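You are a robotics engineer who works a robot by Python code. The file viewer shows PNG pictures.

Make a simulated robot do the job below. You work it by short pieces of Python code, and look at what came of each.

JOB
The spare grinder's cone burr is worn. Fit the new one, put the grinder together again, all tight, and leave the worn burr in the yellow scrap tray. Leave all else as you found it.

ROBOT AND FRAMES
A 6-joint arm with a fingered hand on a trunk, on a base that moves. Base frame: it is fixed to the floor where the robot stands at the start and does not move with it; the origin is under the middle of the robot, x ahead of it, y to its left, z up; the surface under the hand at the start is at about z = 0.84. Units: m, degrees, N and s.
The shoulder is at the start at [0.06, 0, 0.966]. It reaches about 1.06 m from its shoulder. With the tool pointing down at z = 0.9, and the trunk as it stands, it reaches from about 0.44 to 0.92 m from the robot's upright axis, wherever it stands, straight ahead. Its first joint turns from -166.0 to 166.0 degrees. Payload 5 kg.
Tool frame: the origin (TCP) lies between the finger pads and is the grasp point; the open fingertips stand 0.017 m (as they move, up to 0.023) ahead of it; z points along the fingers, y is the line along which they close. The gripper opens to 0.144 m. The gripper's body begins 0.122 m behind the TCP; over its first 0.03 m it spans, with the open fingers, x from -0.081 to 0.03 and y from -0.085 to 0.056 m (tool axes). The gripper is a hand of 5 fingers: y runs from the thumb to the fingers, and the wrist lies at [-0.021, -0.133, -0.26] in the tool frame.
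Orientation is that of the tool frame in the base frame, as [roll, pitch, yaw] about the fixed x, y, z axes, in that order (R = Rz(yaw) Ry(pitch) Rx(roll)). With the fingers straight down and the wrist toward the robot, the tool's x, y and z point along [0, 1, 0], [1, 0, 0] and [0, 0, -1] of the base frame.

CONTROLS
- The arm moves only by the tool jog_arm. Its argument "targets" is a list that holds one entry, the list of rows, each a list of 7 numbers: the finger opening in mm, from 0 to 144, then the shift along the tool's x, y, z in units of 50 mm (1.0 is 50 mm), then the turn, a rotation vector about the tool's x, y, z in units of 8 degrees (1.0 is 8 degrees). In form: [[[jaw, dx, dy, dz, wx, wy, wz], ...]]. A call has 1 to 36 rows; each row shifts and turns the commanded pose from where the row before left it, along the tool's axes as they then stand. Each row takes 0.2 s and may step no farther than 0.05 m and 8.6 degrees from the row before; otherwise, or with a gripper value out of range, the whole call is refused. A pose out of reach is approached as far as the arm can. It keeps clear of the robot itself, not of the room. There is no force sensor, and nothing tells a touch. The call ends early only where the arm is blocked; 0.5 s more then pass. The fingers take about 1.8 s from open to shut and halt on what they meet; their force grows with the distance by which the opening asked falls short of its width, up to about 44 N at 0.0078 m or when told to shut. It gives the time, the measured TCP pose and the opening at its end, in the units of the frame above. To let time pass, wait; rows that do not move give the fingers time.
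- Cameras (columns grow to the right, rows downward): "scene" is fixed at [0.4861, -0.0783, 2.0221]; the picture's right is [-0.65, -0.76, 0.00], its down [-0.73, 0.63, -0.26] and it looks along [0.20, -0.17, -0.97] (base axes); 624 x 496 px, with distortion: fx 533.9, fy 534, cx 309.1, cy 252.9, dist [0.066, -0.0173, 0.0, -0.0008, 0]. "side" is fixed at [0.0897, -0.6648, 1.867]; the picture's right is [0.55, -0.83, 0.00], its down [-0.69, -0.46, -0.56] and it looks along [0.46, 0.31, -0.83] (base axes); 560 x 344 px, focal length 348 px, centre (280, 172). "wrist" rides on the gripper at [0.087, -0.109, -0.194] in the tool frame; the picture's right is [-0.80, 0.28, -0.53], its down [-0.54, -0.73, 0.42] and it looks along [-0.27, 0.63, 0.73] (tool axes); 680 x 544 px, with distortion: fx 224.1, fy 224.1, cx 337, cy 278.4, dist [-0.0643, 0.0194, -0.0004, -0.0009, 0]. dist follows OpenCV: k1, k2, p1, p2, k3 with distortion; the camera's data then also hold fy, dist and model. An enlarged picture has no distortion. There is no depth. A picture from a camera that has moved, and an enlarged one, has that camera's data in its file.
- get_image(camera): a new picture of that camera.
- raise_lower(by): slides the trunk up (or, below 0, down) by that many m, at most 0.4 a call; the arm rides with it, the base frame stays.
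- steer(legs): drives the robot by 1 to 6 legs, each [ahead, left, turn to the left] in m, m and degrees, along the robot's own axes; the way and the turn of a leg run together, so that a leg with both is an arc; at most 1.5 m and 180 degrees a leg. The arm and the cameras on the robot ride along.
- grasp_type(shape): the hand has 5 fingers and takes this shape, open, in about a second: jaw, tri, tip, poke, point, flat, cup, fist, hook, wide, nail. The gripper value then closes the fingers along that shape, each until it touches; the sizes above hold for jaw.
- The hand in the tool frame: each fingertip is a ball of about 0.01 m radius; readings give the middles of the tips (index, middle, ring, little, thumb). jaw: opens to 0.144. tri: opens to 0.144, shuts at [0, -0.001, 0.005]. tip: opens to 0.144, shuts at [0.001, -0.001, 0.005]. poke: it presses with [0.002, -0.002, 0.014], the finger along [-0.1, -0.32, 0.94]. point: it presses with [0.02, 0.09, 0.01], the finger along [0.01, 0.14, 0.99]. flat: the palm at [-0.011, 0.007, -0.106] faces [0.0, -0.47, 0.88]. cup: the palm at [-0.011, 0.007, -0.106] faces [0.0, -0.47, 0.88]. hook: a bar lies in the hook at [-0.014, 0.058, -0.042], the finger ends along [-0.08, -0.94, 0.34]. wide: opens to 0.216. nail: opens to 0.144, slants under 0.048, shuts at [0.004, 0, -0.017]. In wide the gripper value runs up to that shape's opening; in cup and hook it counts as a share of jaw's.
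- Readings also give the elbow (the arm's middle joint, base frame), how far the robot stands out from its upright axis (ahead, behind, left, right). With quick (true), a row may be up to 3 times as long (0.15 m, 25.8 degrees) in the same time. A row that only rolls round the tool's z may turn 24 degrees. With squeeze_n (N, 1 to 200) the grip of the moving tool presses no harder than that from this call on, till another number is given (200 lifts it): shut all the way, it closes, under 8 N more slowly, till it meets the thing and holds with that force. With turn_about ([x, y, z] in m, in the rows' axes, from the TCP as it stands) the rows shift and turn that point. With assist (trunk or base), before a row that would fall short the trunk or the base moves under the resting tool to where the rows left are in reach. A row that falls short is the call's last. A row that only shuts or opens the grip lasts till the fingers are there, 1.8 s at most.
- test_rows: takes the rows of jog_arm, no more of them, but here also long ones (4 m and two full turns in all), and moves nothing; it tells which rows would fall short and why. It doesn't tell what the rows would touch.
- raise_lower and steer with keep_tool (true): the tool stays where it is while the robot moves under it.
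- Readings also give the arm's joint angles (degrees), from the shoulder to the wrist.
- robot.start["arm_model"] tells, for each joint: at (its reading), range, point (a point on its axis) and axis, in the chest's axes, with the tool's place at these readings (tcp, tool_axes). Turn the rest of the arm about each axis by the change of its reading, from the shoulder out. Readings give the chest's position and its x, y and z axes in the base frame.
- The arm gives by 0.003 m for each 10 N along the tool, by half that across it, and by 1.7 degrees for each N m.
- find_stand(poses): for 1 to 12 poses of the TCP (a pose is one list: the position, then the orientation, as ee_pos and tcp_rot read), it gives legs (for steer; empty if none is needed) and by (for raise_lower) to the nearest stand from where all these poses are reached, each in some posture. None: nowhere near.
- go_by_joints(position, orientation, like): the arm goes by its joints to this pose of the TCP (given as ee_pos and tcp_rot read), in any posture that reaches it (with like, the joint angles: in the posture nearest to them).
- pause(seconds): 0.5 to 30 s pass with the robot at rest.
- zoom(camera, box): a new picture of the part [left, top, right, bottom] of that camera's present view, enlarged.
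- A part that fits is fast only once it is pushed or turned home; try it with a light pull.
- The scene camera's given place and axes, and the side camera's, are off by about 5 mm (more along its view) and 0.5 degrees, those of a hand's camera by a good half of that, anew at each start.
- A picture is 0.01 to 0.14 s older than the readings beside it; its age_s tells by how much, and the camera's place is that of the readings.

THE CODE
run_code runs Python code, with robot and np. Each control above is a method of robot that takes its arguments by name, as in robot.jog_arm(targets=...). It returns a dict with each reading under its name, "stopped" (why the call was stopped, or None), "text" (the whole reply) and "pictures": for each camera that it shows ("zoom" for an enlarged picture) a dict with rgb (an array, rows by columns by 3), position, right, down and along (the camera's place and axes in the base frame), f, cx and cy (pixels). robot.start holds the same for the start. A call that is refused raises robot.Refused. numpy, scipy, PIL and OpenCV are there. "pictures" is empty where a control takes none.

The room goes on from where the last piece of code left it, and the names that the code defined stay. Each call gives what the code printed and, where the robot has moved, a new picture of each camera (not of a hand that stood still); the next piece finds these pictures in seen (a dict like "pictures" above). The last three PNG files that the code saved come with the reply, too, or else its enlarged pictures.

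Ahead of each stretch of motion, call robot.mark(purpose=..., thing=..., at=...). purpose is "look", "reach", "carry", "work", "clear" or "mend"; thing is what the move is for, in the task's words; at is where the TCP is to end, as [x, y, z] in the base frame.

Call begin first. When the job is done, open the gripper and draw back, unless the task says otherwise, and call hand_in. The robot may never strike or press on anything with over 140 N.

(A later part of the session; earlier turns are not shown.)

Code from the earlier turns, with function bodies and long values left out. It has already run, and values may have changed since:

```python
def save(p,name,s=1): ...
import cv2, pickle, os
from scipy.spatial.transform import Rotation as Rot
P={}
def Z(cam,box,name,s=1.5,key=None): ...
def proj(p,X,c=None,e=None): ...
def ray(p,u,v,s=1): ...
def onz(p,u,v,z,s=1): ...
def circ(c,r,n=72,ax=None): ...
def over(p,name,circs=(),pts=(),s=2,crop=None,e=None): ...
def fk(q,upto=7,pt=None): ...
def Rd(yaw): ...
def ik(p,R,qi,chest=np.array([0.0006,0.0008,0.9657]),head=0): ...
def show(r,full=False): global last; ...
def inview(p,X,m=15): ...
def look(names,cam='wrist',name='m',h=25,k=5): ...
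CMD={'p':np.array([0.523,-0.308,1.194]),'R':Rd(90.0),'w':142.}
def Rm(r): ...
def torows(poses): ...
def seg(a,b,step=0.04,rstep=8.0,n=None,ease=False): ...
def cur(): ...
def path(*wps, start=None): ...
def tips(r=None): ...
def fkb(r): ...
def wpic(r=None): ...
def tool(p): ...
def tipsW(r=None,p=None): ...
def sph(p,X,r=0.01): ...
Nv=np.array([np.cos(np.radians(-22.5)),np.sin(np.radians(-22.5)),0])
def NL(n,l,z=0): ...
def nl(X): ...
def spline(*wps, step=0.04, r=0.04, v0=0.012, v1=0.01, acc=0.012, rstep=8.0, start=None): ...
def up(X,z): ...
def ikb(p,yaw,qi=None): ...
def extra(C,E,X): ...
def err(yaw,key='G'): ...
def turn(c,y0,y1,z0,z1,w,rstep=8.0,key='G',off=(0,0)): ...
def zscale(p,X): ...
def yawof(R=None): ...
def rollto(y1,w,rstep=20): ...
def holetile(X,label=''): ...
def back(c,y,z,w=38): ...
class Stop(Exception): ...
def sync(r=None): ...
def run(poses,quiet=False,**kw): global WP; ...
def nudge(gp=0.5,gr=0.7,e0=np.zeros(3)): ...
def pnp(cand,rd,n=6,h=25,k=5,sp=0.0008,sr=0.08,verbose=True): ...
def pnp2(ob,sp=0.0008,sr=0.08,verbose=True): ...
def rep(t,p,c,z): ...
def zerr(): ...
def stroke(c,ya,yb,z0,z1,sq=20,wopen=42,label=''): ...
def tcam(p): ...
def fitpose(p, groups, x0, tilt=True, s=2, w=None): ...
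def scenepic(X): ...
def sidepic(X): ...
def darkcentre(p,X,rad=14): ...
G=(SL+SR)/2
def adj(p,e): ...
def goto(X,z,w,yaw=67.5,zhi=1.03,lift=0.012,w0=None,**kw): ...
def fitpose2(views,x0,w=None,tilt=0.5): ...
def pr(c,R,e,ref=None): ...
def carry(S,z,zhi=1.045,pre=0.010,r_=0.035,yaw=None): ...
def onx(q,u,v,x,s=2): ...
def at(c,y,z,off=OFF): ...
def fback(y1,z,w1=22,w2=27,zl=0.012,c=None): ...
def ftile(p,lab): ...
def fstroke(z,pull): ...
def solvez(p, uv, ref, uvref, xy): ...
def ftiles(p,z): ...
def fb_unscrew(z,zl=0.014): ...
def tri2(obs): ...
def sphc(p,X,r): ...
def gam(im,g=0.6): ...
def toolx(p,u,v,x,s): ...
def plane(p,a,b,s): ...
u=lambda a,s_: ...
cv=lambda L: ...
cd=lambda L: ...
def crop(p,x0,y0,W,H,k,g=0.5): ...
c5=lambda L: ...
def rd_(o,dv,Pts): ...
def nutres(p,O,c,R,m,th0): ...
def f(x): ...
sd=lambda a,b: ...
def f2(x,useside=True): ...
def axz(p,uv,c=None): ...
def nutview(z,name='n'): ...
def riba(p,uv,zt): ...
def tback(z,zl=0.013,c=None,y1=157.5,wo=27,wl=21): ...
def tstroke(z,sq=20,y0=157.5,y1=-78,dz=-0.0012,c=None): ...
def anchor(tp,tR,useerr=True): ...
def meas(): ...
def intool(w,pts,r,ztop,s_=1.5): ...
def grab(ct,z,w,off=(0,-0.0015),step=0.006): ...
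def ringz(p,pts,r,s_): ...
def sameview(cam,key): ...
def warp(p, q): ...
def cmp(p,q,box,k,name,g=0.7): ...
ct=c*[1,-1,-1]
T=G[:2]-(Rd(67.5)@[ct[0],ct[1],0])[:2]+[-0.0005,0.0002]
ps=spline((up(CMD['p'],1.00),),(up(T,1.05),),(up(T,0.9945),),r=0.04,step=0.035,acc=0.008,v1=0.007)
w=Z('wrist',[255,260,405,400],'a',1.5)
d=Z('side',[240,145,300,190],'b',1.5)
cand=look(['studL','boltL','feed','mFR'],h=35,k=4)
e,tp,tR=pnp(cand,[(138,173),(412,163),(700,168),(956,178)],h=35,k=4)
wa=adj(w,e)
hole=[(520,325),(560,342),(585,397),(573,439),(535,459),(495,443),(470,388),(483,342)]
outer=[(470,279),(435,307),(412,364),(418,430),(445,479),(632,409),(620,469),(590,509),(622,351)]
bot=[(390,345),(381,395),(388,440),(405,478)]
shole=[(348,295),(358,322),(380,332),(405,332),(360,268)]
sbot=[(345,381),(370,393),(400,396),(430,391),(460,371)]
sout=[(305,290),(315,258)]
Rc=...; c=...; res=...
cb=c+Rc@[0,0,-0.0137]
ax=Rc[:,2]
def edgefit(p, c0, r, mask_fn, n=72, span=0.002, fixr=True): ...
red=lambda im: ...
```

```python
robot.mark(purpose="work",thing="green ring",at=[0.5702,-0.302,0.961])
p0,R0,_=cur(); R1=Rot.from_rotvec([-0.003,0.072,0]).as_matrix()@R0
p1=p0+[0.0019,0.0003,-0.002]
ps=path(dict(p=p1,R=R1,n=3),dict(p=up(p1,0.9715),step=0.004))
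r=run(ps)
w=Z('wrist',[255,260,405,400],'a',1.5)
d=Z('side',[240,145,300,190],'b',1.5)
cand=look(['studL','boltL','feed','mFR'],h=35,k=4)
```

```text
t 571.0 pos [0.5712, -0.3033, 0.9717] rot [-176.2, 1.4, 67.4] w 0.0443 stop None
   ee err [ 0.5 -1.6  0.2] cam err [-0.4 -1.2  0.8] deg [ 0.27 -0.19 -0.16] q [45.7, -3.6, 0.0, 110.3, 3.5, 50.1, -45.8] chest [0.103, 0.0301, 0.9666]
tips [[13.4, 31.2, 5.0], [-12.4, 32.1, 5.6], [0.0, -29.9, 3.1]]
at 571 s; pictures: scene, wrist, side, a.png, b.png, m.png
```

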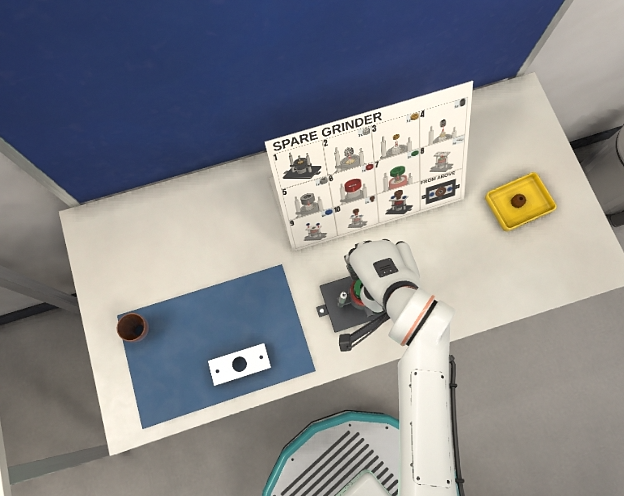

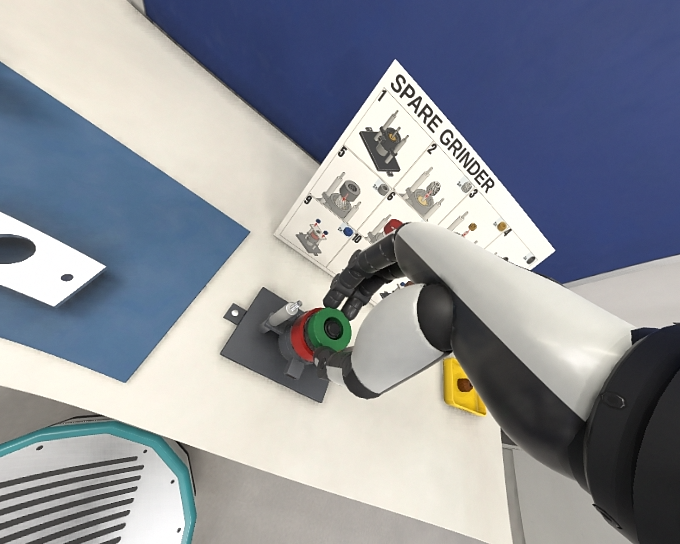

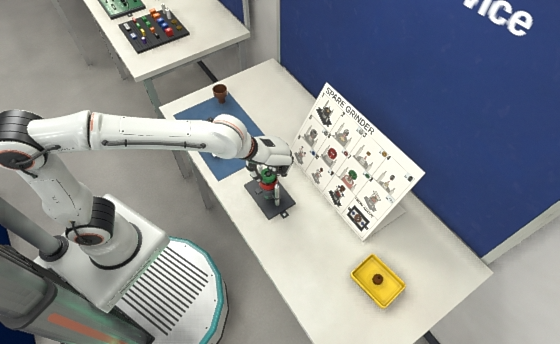

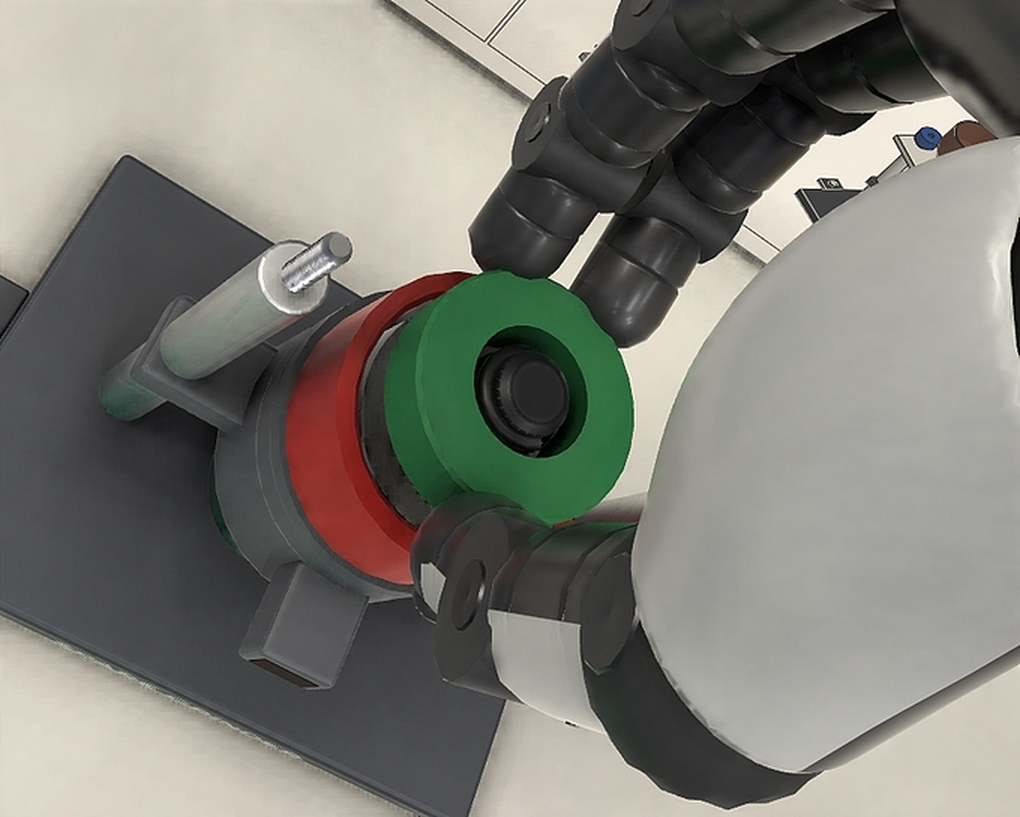

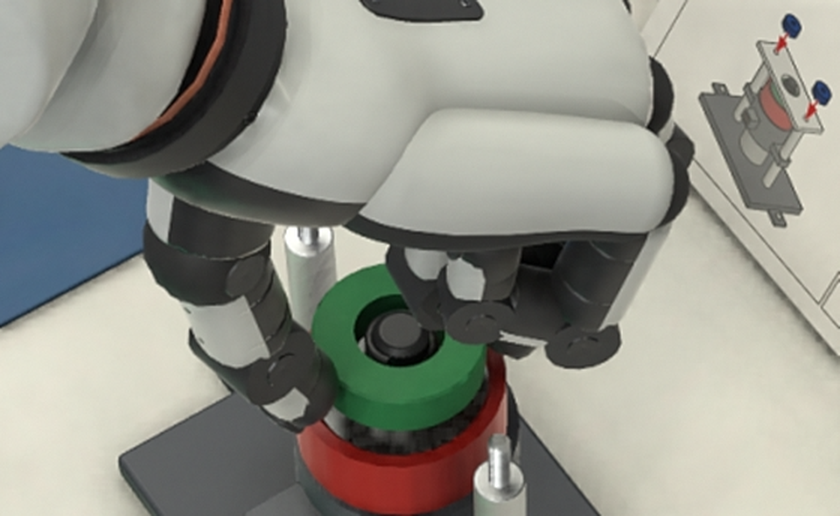

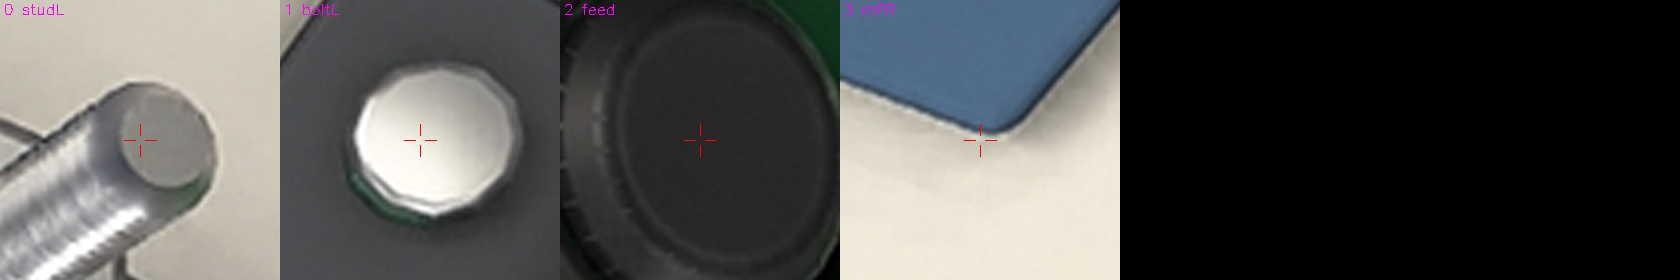

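```python
e,tp,tR=pnp(cand,[(165,140),(433,135),(722,135),(1000,141)],h=35,k=4)
wa=adj(w,e)
hole=[(522,325),(562,342),(588,397),(576,439),(538,458),(498,442),(474,388),(486,342)]
outer=[(472,278),(438,307),(416,364),(422,430),(449,479),(634,409),(622,469),(592,509),(624,351)]
bot=[(394,343),(385,395),(392,440),(409,478)]
shole=[(354,328),(362,355),(385,367),(412,367),(440,348),(367,303)]
sbot=[(350,419),(375,430),(405,433),(435,427),(465,408)]
sout=[(311,325),(322,292),(350,271)]
c,Rc,res=fitpose2([(wa,1.5,[(0.0124,0,hole),(0.024,-0.0006,outer),(0.024,-0.013,bot)]),(d,1.5,[(0.0124,0,shole),(0.024,-0.013,sbot),(0.024,-0.0006,sout)])],up(G,0.967))
cb=c+Rc@[0,0,-0.0137]
print(c,Rc[:,2],res,'bottom',cb,(cb[:2]-G[:2])*1000,'top',(c[:2]-G[:2])*1000, 'in tool',tR.T@(c-tp)*1000)
over(wa,'a',circs=[(c,0.024,Rc),(cb,0.024,Rc),(c,0.0124,Rc),(cb,0.0124,Rc),(up(G,0.946),0.0296)],s=1.5)
```

```text
pnp res 0.89 e [ 0.08  0.82 -0.65] [-0.01  0.02 -0.05] tool [ 0.5702 -0.3021  0.9717] err [-0.47 -0.42  0.16] [ 0.26 -0.17 -0.21]
[ 0.572  -0.3022  0.9675] [-0.0087 -0.0235  0.9997] 0.8626658288550804 bottom [ 0.5721 -0.3019  0.9538] [0.1845 1.0575] top [0.065  0.7359] in tool [0.6577 1.9589 3.9824]
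at 571 s; pictures: a.png
```

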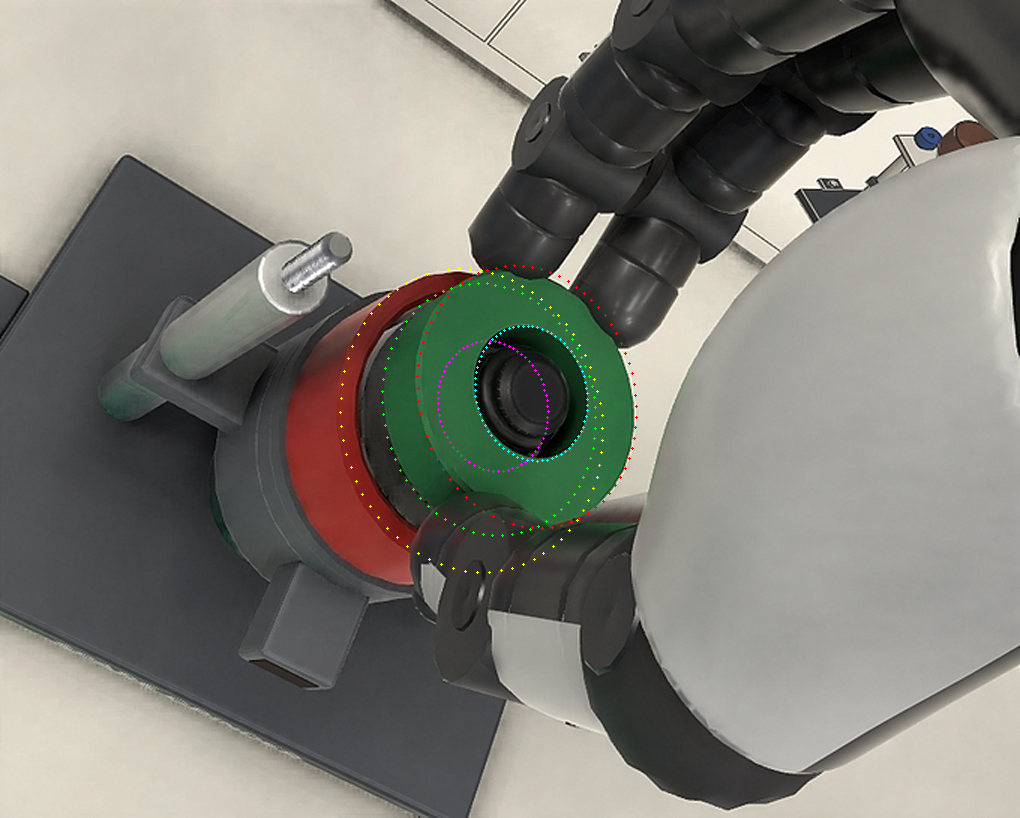

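```python
p0,R0,_=cur(); p1=p0+[-0.0005,-0.0003,-0.002]
ps=path(dict(p=p1,n=1),dict(p=up(p1,p0[2]-0.010),step=0.002))
r=run(ps)
w=Z('wrist',[255,260,405,400],'a',1.5)
d=Z('side',[240,145,300,190],'b',1.5)
cand=look(['studL','boltL','feed','mFR'],h=35,k=4)
```

```text
t 572.1 pos [0.5697, -0.302, 0.9647] rot [-176.5, 1.5, 67.4] w 0.0438 stop None
   ee err [-0.5 -0.   3.2] cam err [ 0.7 -0.7  3.7] deg [ 0.04 -0.4  -0.09] q [45.7, -3.6, 0.0, 111.3, 4.4, 48.6, -45.9] chest [0.1029, 0.0302, 0.9667]
tips [[13.4, 31.7, 5.7], [-12.1, 31.2, 4.5], [0.9, -30.1, 5.3]]
at 572 s; pictures: scene, wrist, side, a.png, b.png, m.png
```

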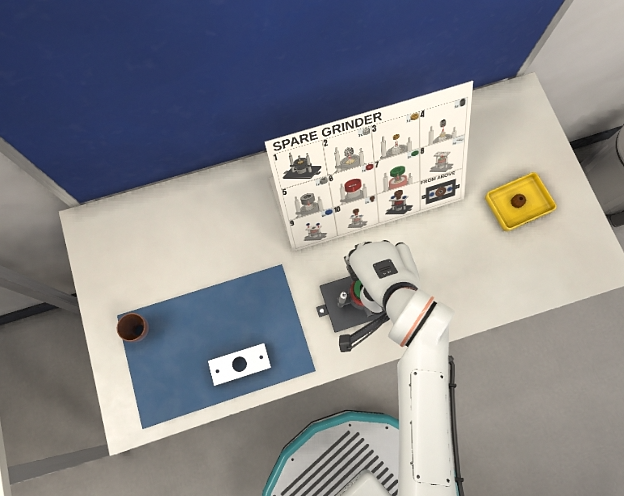

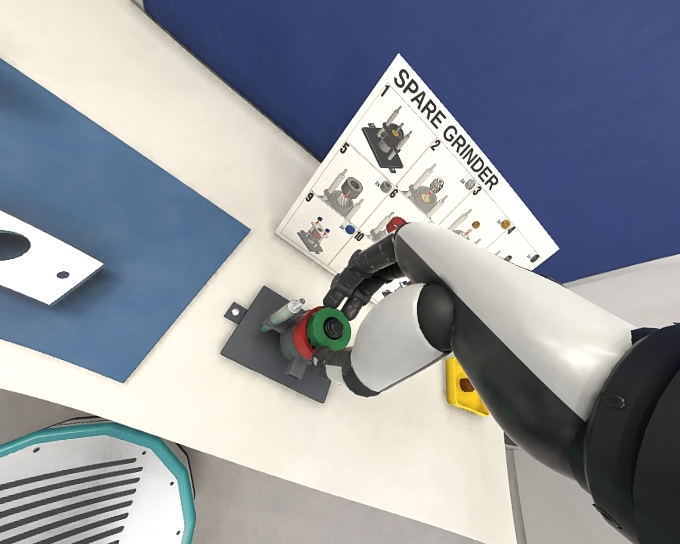

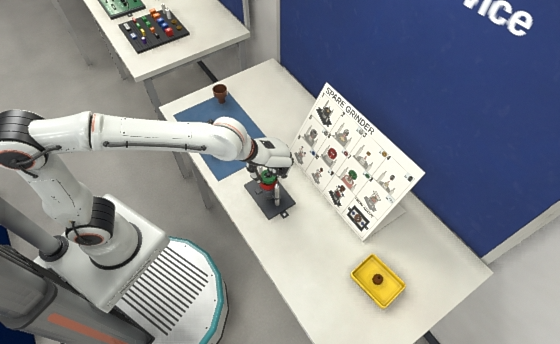

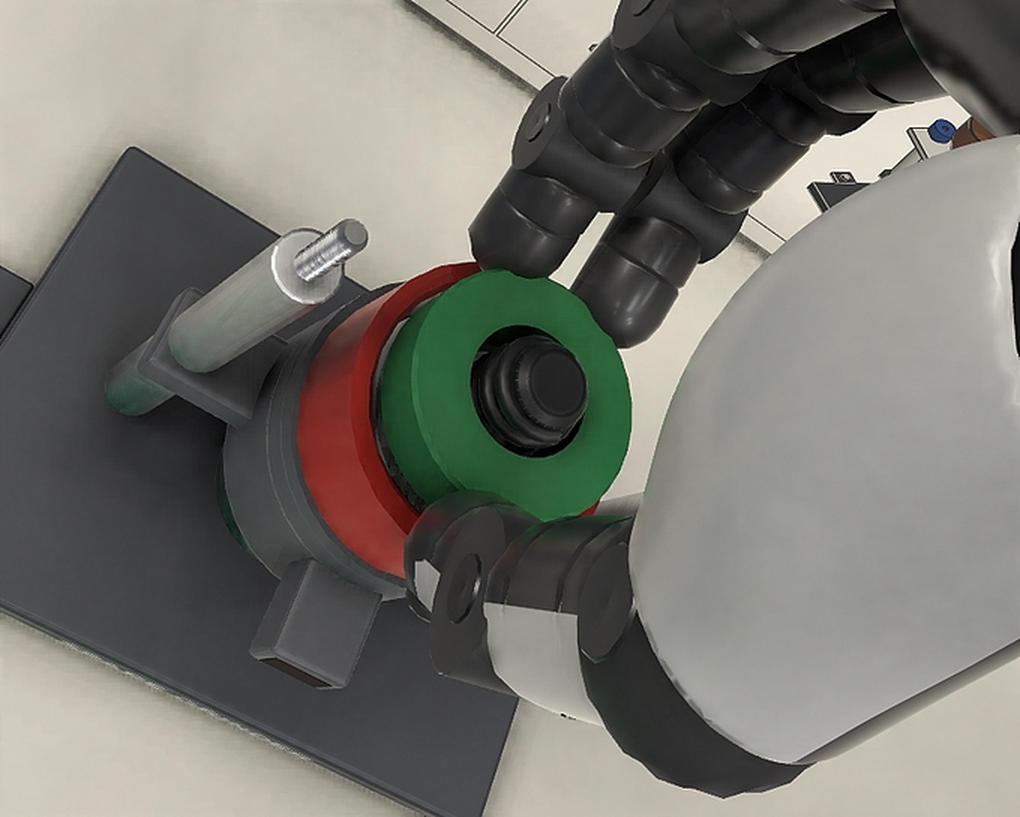

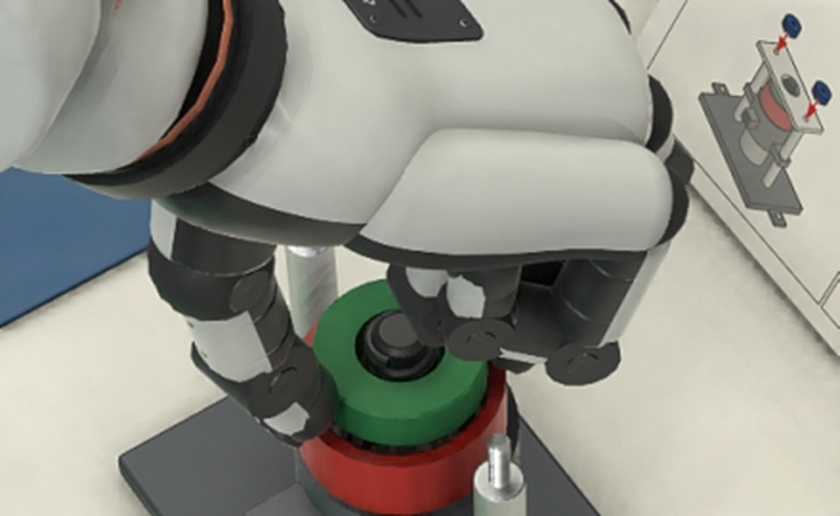

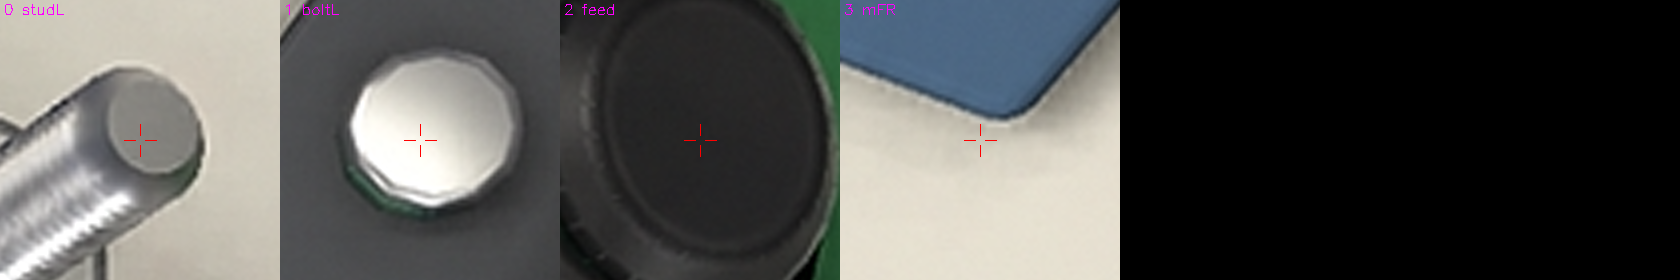

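```python
e,tp,tR=pnp(cand,[(153,125),(432,125),(714,120),(1005,126)],h=35,k=4)
wa=adj(w,e)
hole=[(520,325),(560,342),(586,396),(574,438),(536,457),(496,441),(471,387),(484,341)]
outer=[(470,278),(435,307),(412,364),(418,429),(445,478),(632,408),(620,468),(590,508),(622,350)]
bot=[(390,343),(381,394),(388,439),(405,477)]
shole=[(355,342),(363,369),(387,381),(413,381),(441,362),(368,317)]
sbot=[(351,432),(376,444),(406,447),(436,441),(466,422)]
sout=[(313,339),(324,306),(352,285)]
c,Rc,res=fitpose2([(wa,1.5,[(0.0124,0,hole),(0.024,-0.0006,outer),(0.024,-0.013,bot)]),(d,1.5,[(0.0124,0,shole),(0.024,-0.013,sbot),(0.024,-0.0006,sout)])],up(G,0.96))
cb=c+Rc@[0,0,-0.0137]
print(c,Rc[:,2],res,'bottom',cb,(cb[:2]-G[:2])*1000,'top',(c[:2]-G[:2])*1000, 'in tool',tR.T@(c-tp)*1000)
CC=G[:2]+[-0.00045,0.00078]
over(wa,'a',circs=[(c,0.024,Rc),(cb,0.024,Rc),(c,0.0124,Rc),(up(CC,0.946),0.0254),(up(CC,0.946),0.0296)],s=3,crop=(500,450,1400,1250))
s=Z('scene',[310,250,414,340],None,1.5)
cmp(P['s11'],s,[230,130,350,340],4,'b')
```

```text
pnp res 0.89 e [-0.47  0.42 -0.2 ] [ 0.04  0.04 -0.09] tool [ 0.5701 -0.3022  0.9649] err [-0.08 -0.23  3.38] [ 0.08 -0.36 -0.17]
[ 0.5721 -0.3021  0.9602] [-0.0118 -0.0102  0.9999] 0.8644042201330221 bottom [ 0.5723 -0.3019  0.9465] [0.3605 1.0297] top [0.1991 0.8898] in tool [1.0129 2.0999 4.5467]
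at 572 s; pictures: a.png, b.png
```

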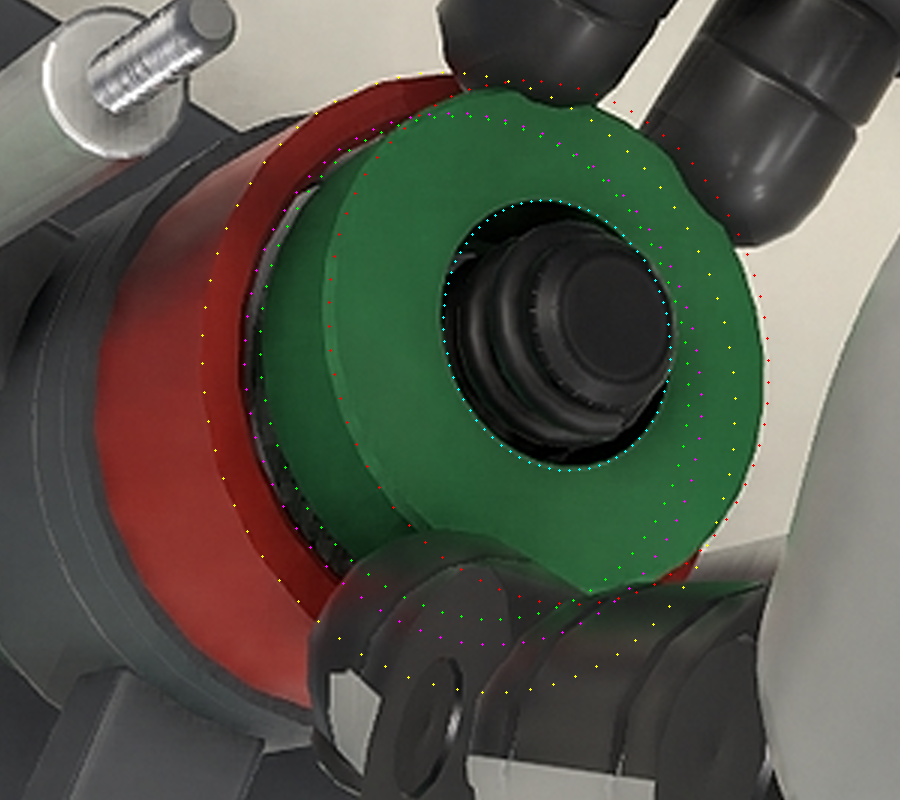

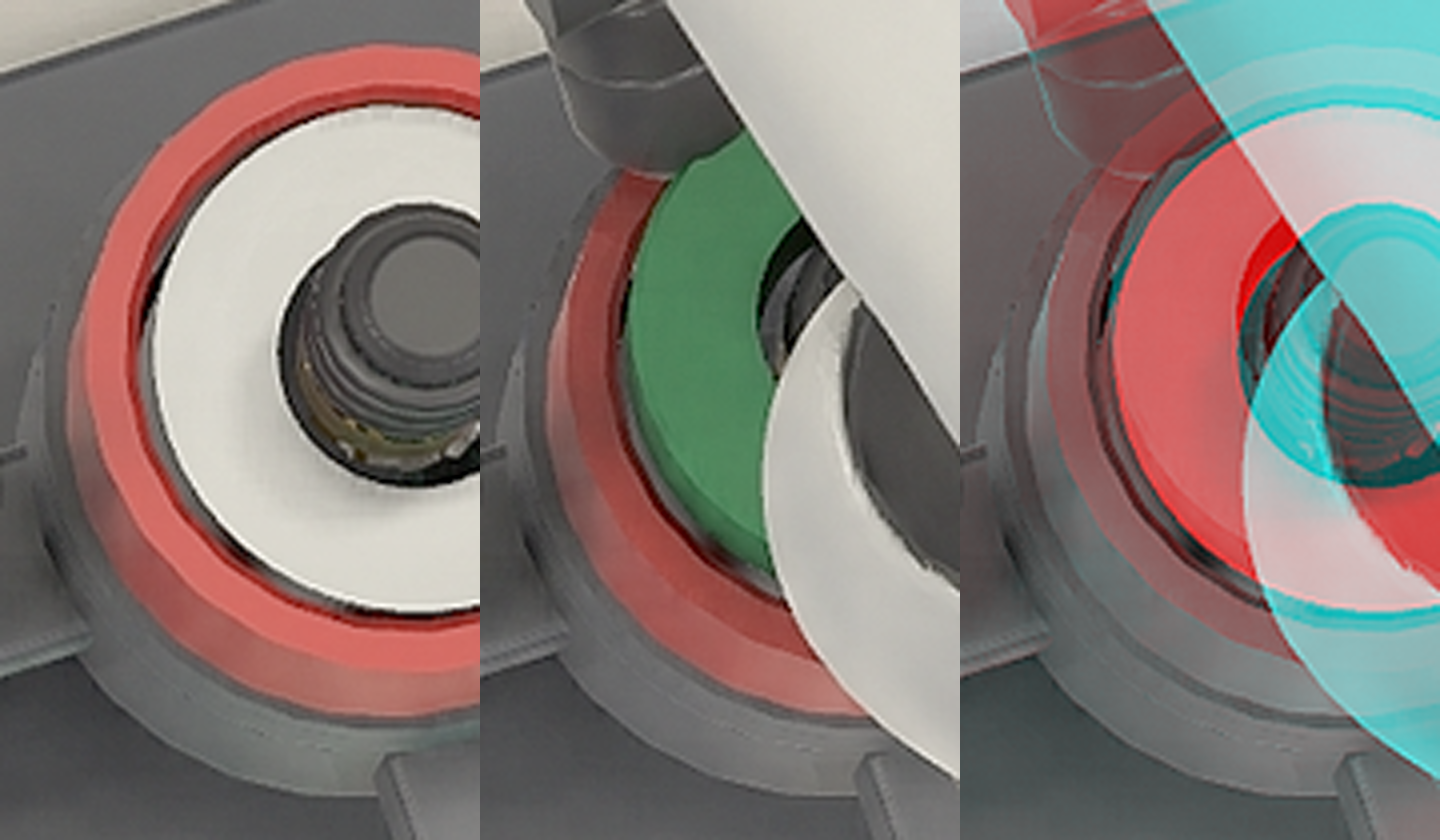

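```python
p0,R0,_=cur(); p1=p0+[-0.0008,-0.0001,0.0025]
ps=[(p0+[0,0,0.0025],R0,0),(p1,R0,0),(p1,R0,0),(p1,R0,48),(p1,R0,52)]
r=run(ps)
w=Z('wrist',[255,260,405,400],'a',1.5)
d=Z('side',[240,145,300,190],'b',1.5)
```

```text
t 573.9 pos [0.5677, -0.3019, 0.9667] rot [-176.4, 1.5, 67.5] w 0.0493 stop None
   ee err [-1.7  0.2  2.7] cam err [-1.8  0.6  1.1] deg [ 0.15 -0.37 -0.03] q [45.9, -3.9, 0.0, 111.5, 4.3, 48.9, -46.1] chest [0.1028, 0.0302, 0.9666]
tips [[12.9, 35.3, 6.2], [-12.2, 35.1, 5.4], [1.6, -34.3, 3.7]]
at 574 s; pictures: scene, wrist, side, a.png, b.png
```

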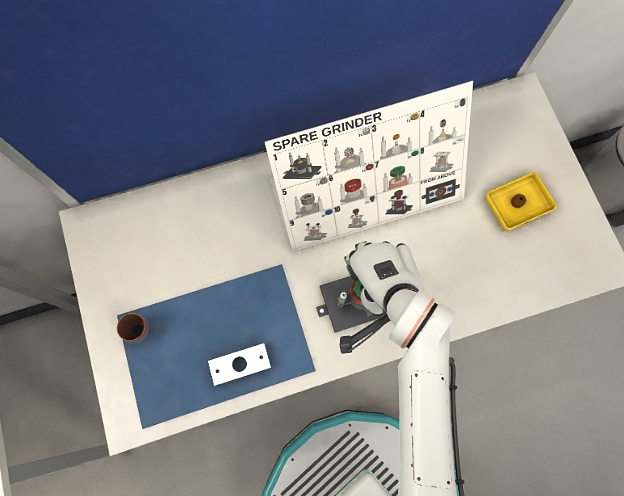

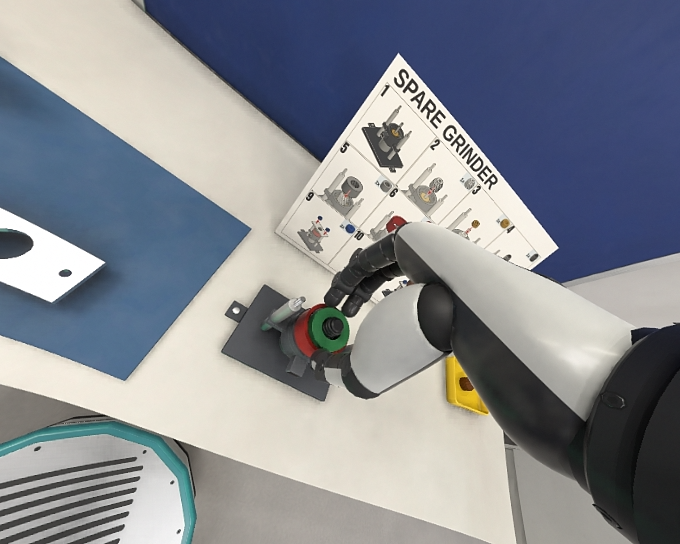

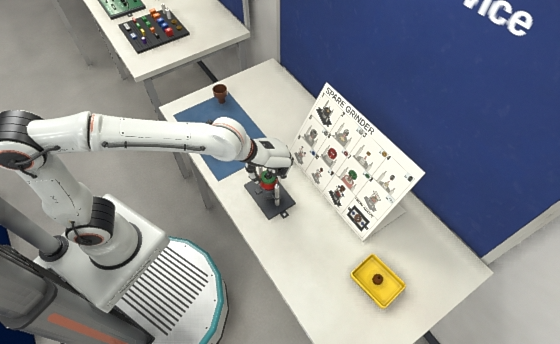

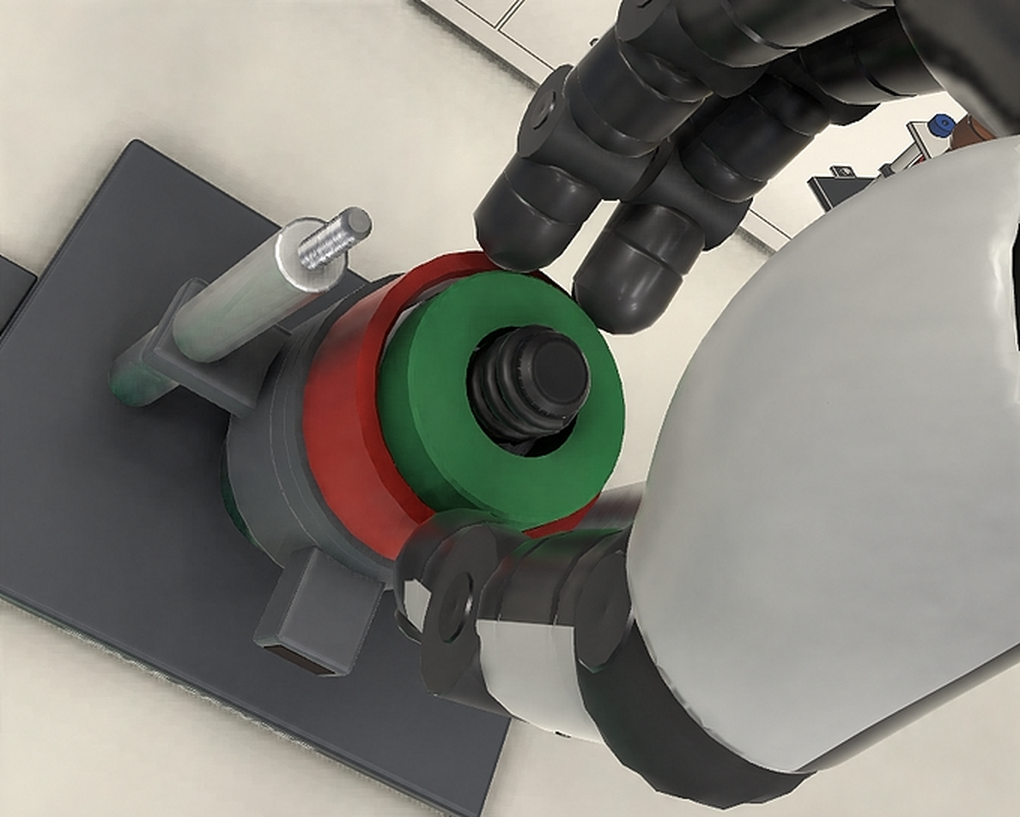

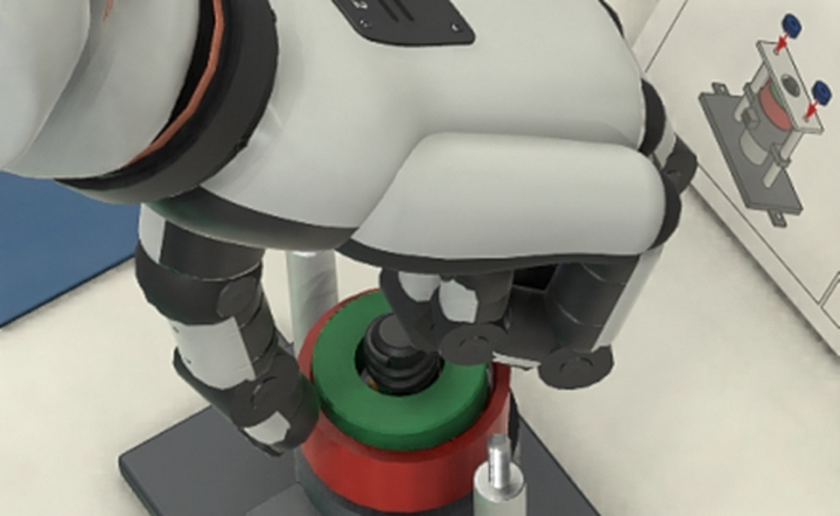

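```python
robot.mark(purpose="clear",thing="green ring",at=[0.569,-0.302,0.985])
p0,R0,_=cur()
r=run(path(dict(p=p0+[0,0,0.008],step=0.004),dict(p=p0+[0,0,0.022],w=58,step=0.007)))
w=Z('wrist',[255,260,405,400],'a',1.5)
d=Z('side',[240,145,300,190],None,1.5)
cmp(P['d3'],d,[180,180,360,344],3,'b')
s=scenepic(np.array([0.632,-0.008,0.8615])); save(s,'c.png',1.5); P['plate_mat2']=s
```

```text
t 575.4 pos [0.5692, -0.3027, 0.9872] rot [-176.3, 1.4, 67.4] w 0.0582 stop None
   ee err [-0.2 -0.6  1.2] cam err [ 0.  -1.5  1.6] deg [ 0.05 -0.17 -0.18] q [45.9, -4.2, 0.0, 108.7, 2.3, 52.5, -45.8] chest [0.103, 0.0301, 0.9665]
tips [[13.8, 38.5, 5.9], [-12.3, 39.1, 4.2], [0.1, -40.0, 3.2]]
at 575 s; pictures: scene, wrist, side, a.png, b.png, c.png
```

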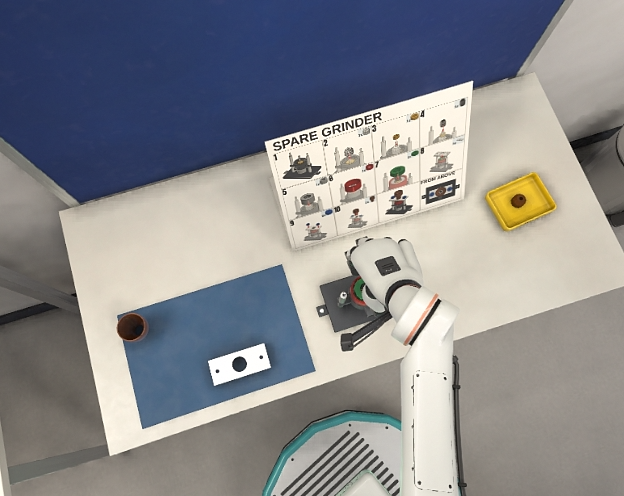

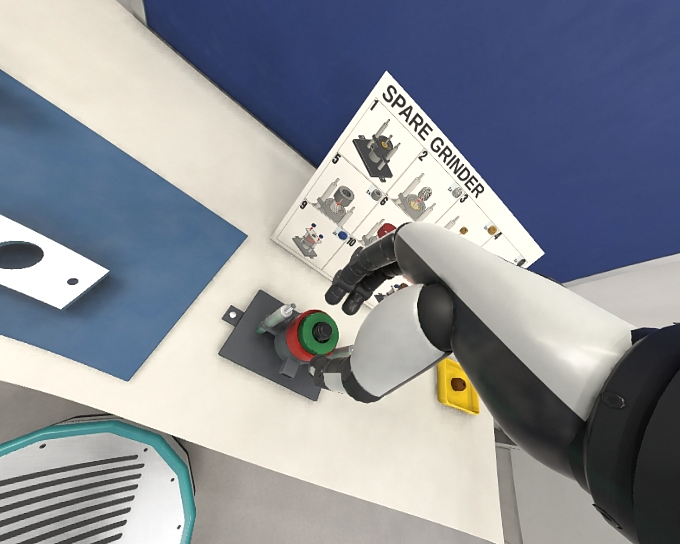

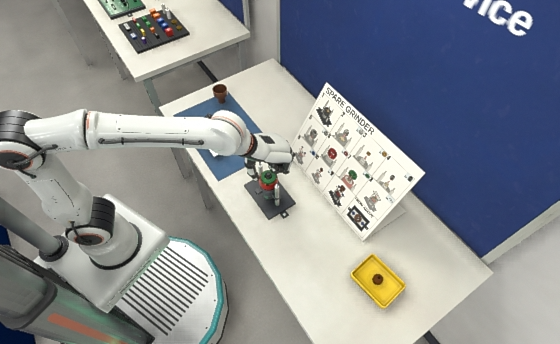

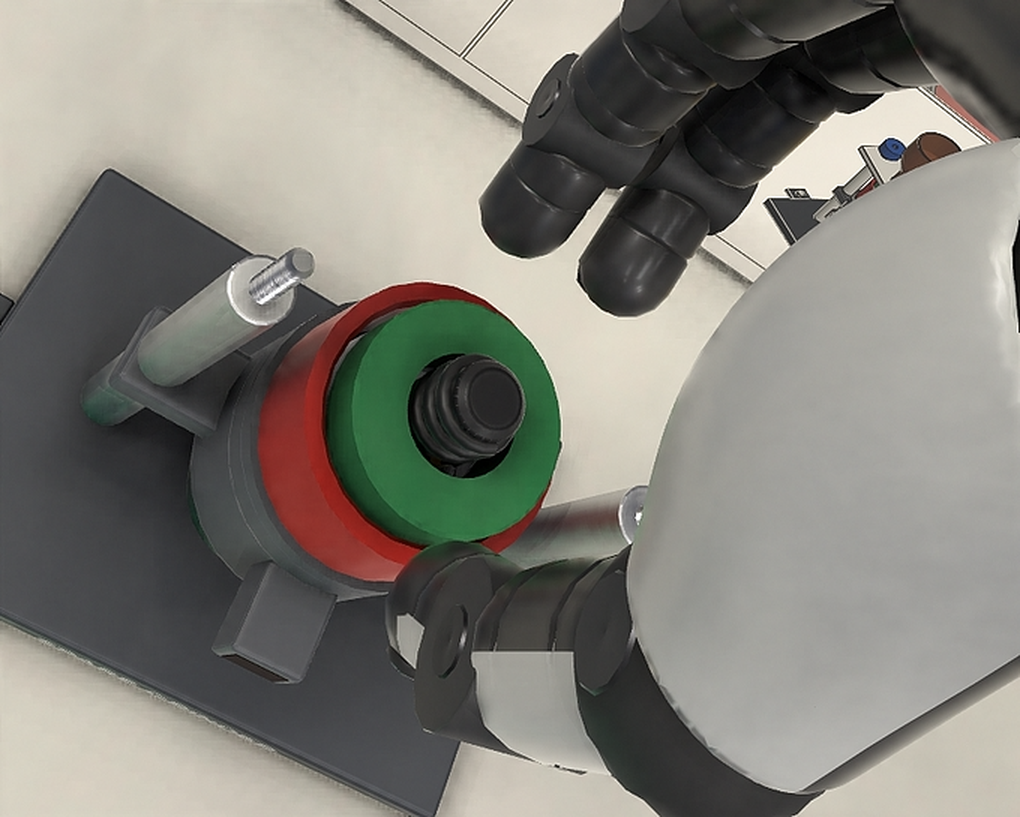

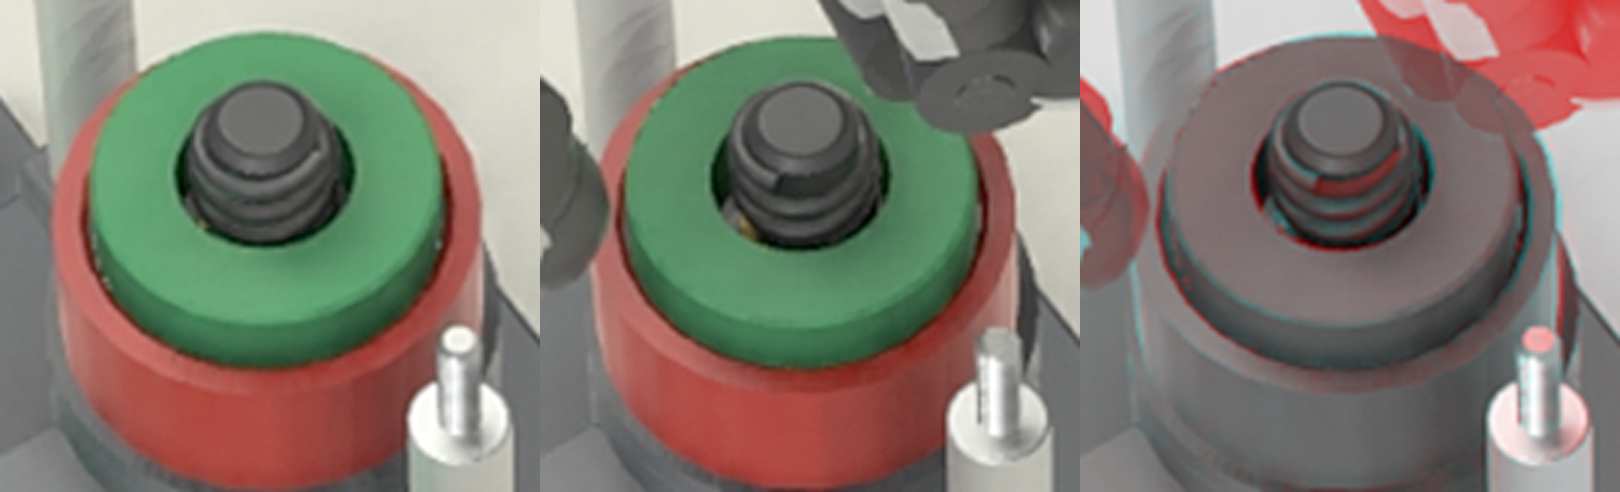

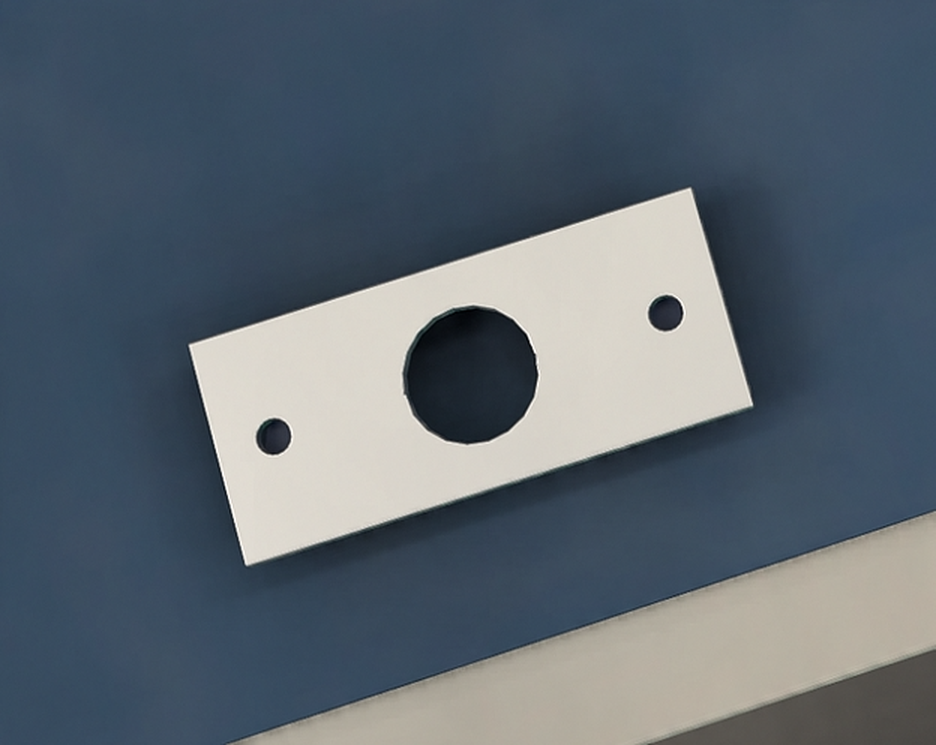

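```python
cs=np.array([onz(s,u_,v_,0.8615,1.5) for u_,v_ in [(189,345),(691,187),(753,405),(246,566)]])
PC=cs.mean(0); ax=(cs[0]-cs[1]+cs[3]-cs[2]); pyaw=np.degrees(np.arctan2(ax[1],ax[0])); print(PC,pyaw,np.linalg.norm(cs[0]-cs[1]),np.linalg.norm(cs[1]-cs[2]))
robot.mark(purpose="reach",thing="plate",at=[float(PC[0]),float(PC[1]),0.8645])
T=PC[:2]+0.001*Nv[:2]
ps=spline((up(CMD['p'],1.035),None,62),(up(T,0.98),pyaw,68),(up(T,0.892),pyaw,68),r=0.045)
print(robot.test_rows(targets=[torows(ps)])['text'][:400])
r=run(ps)
w=Z('wrist',[235,250,425,410],'a',1.5)
s=Z('scene',[310,250,414,340],None,1.5,key='s12'); d=Z('side',[240,145,300,190],None,1.5,key='d12')
cmp(P['s3'],s,[230,130,430,340],3,'b')
```

```text
[ 0.6327 -0.008   0.8615] 66.94994831339763 0.12364099737771556 0.05330977932592169
every row is in reach
fingertips at the last pose, as now bent (base frame): [[0.674, -0.012, 0.888], [0.664, -0.035, 0.889], [0.611, -0.037, 0.976], [0.601, -0.051, 0.984], [0.596, 0.007, 0.89]]
t 579.2 pos [0.6317, -0.0072, 0.8942] rot [-179.7, -0.3, 66.8] w 0.067 stop None
   ee err [-1.9  1.2  2.2] cam err [-1.4  2.3  2.7] deg [ 0.32 -0.02 -0.03] q [1.1, -12.8, 0.0, 131.7, -35.6, 33.7, 33.6] chest [0.1036, 0.0292, 0.9667]
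tips [[13.6, 42.8, 5.8], [-12.2, 43.5, 5.1], [-0.1, -45.0, 3.8]]
at 579 s; pictures: scene, wrist, side, a.png, b.png
```

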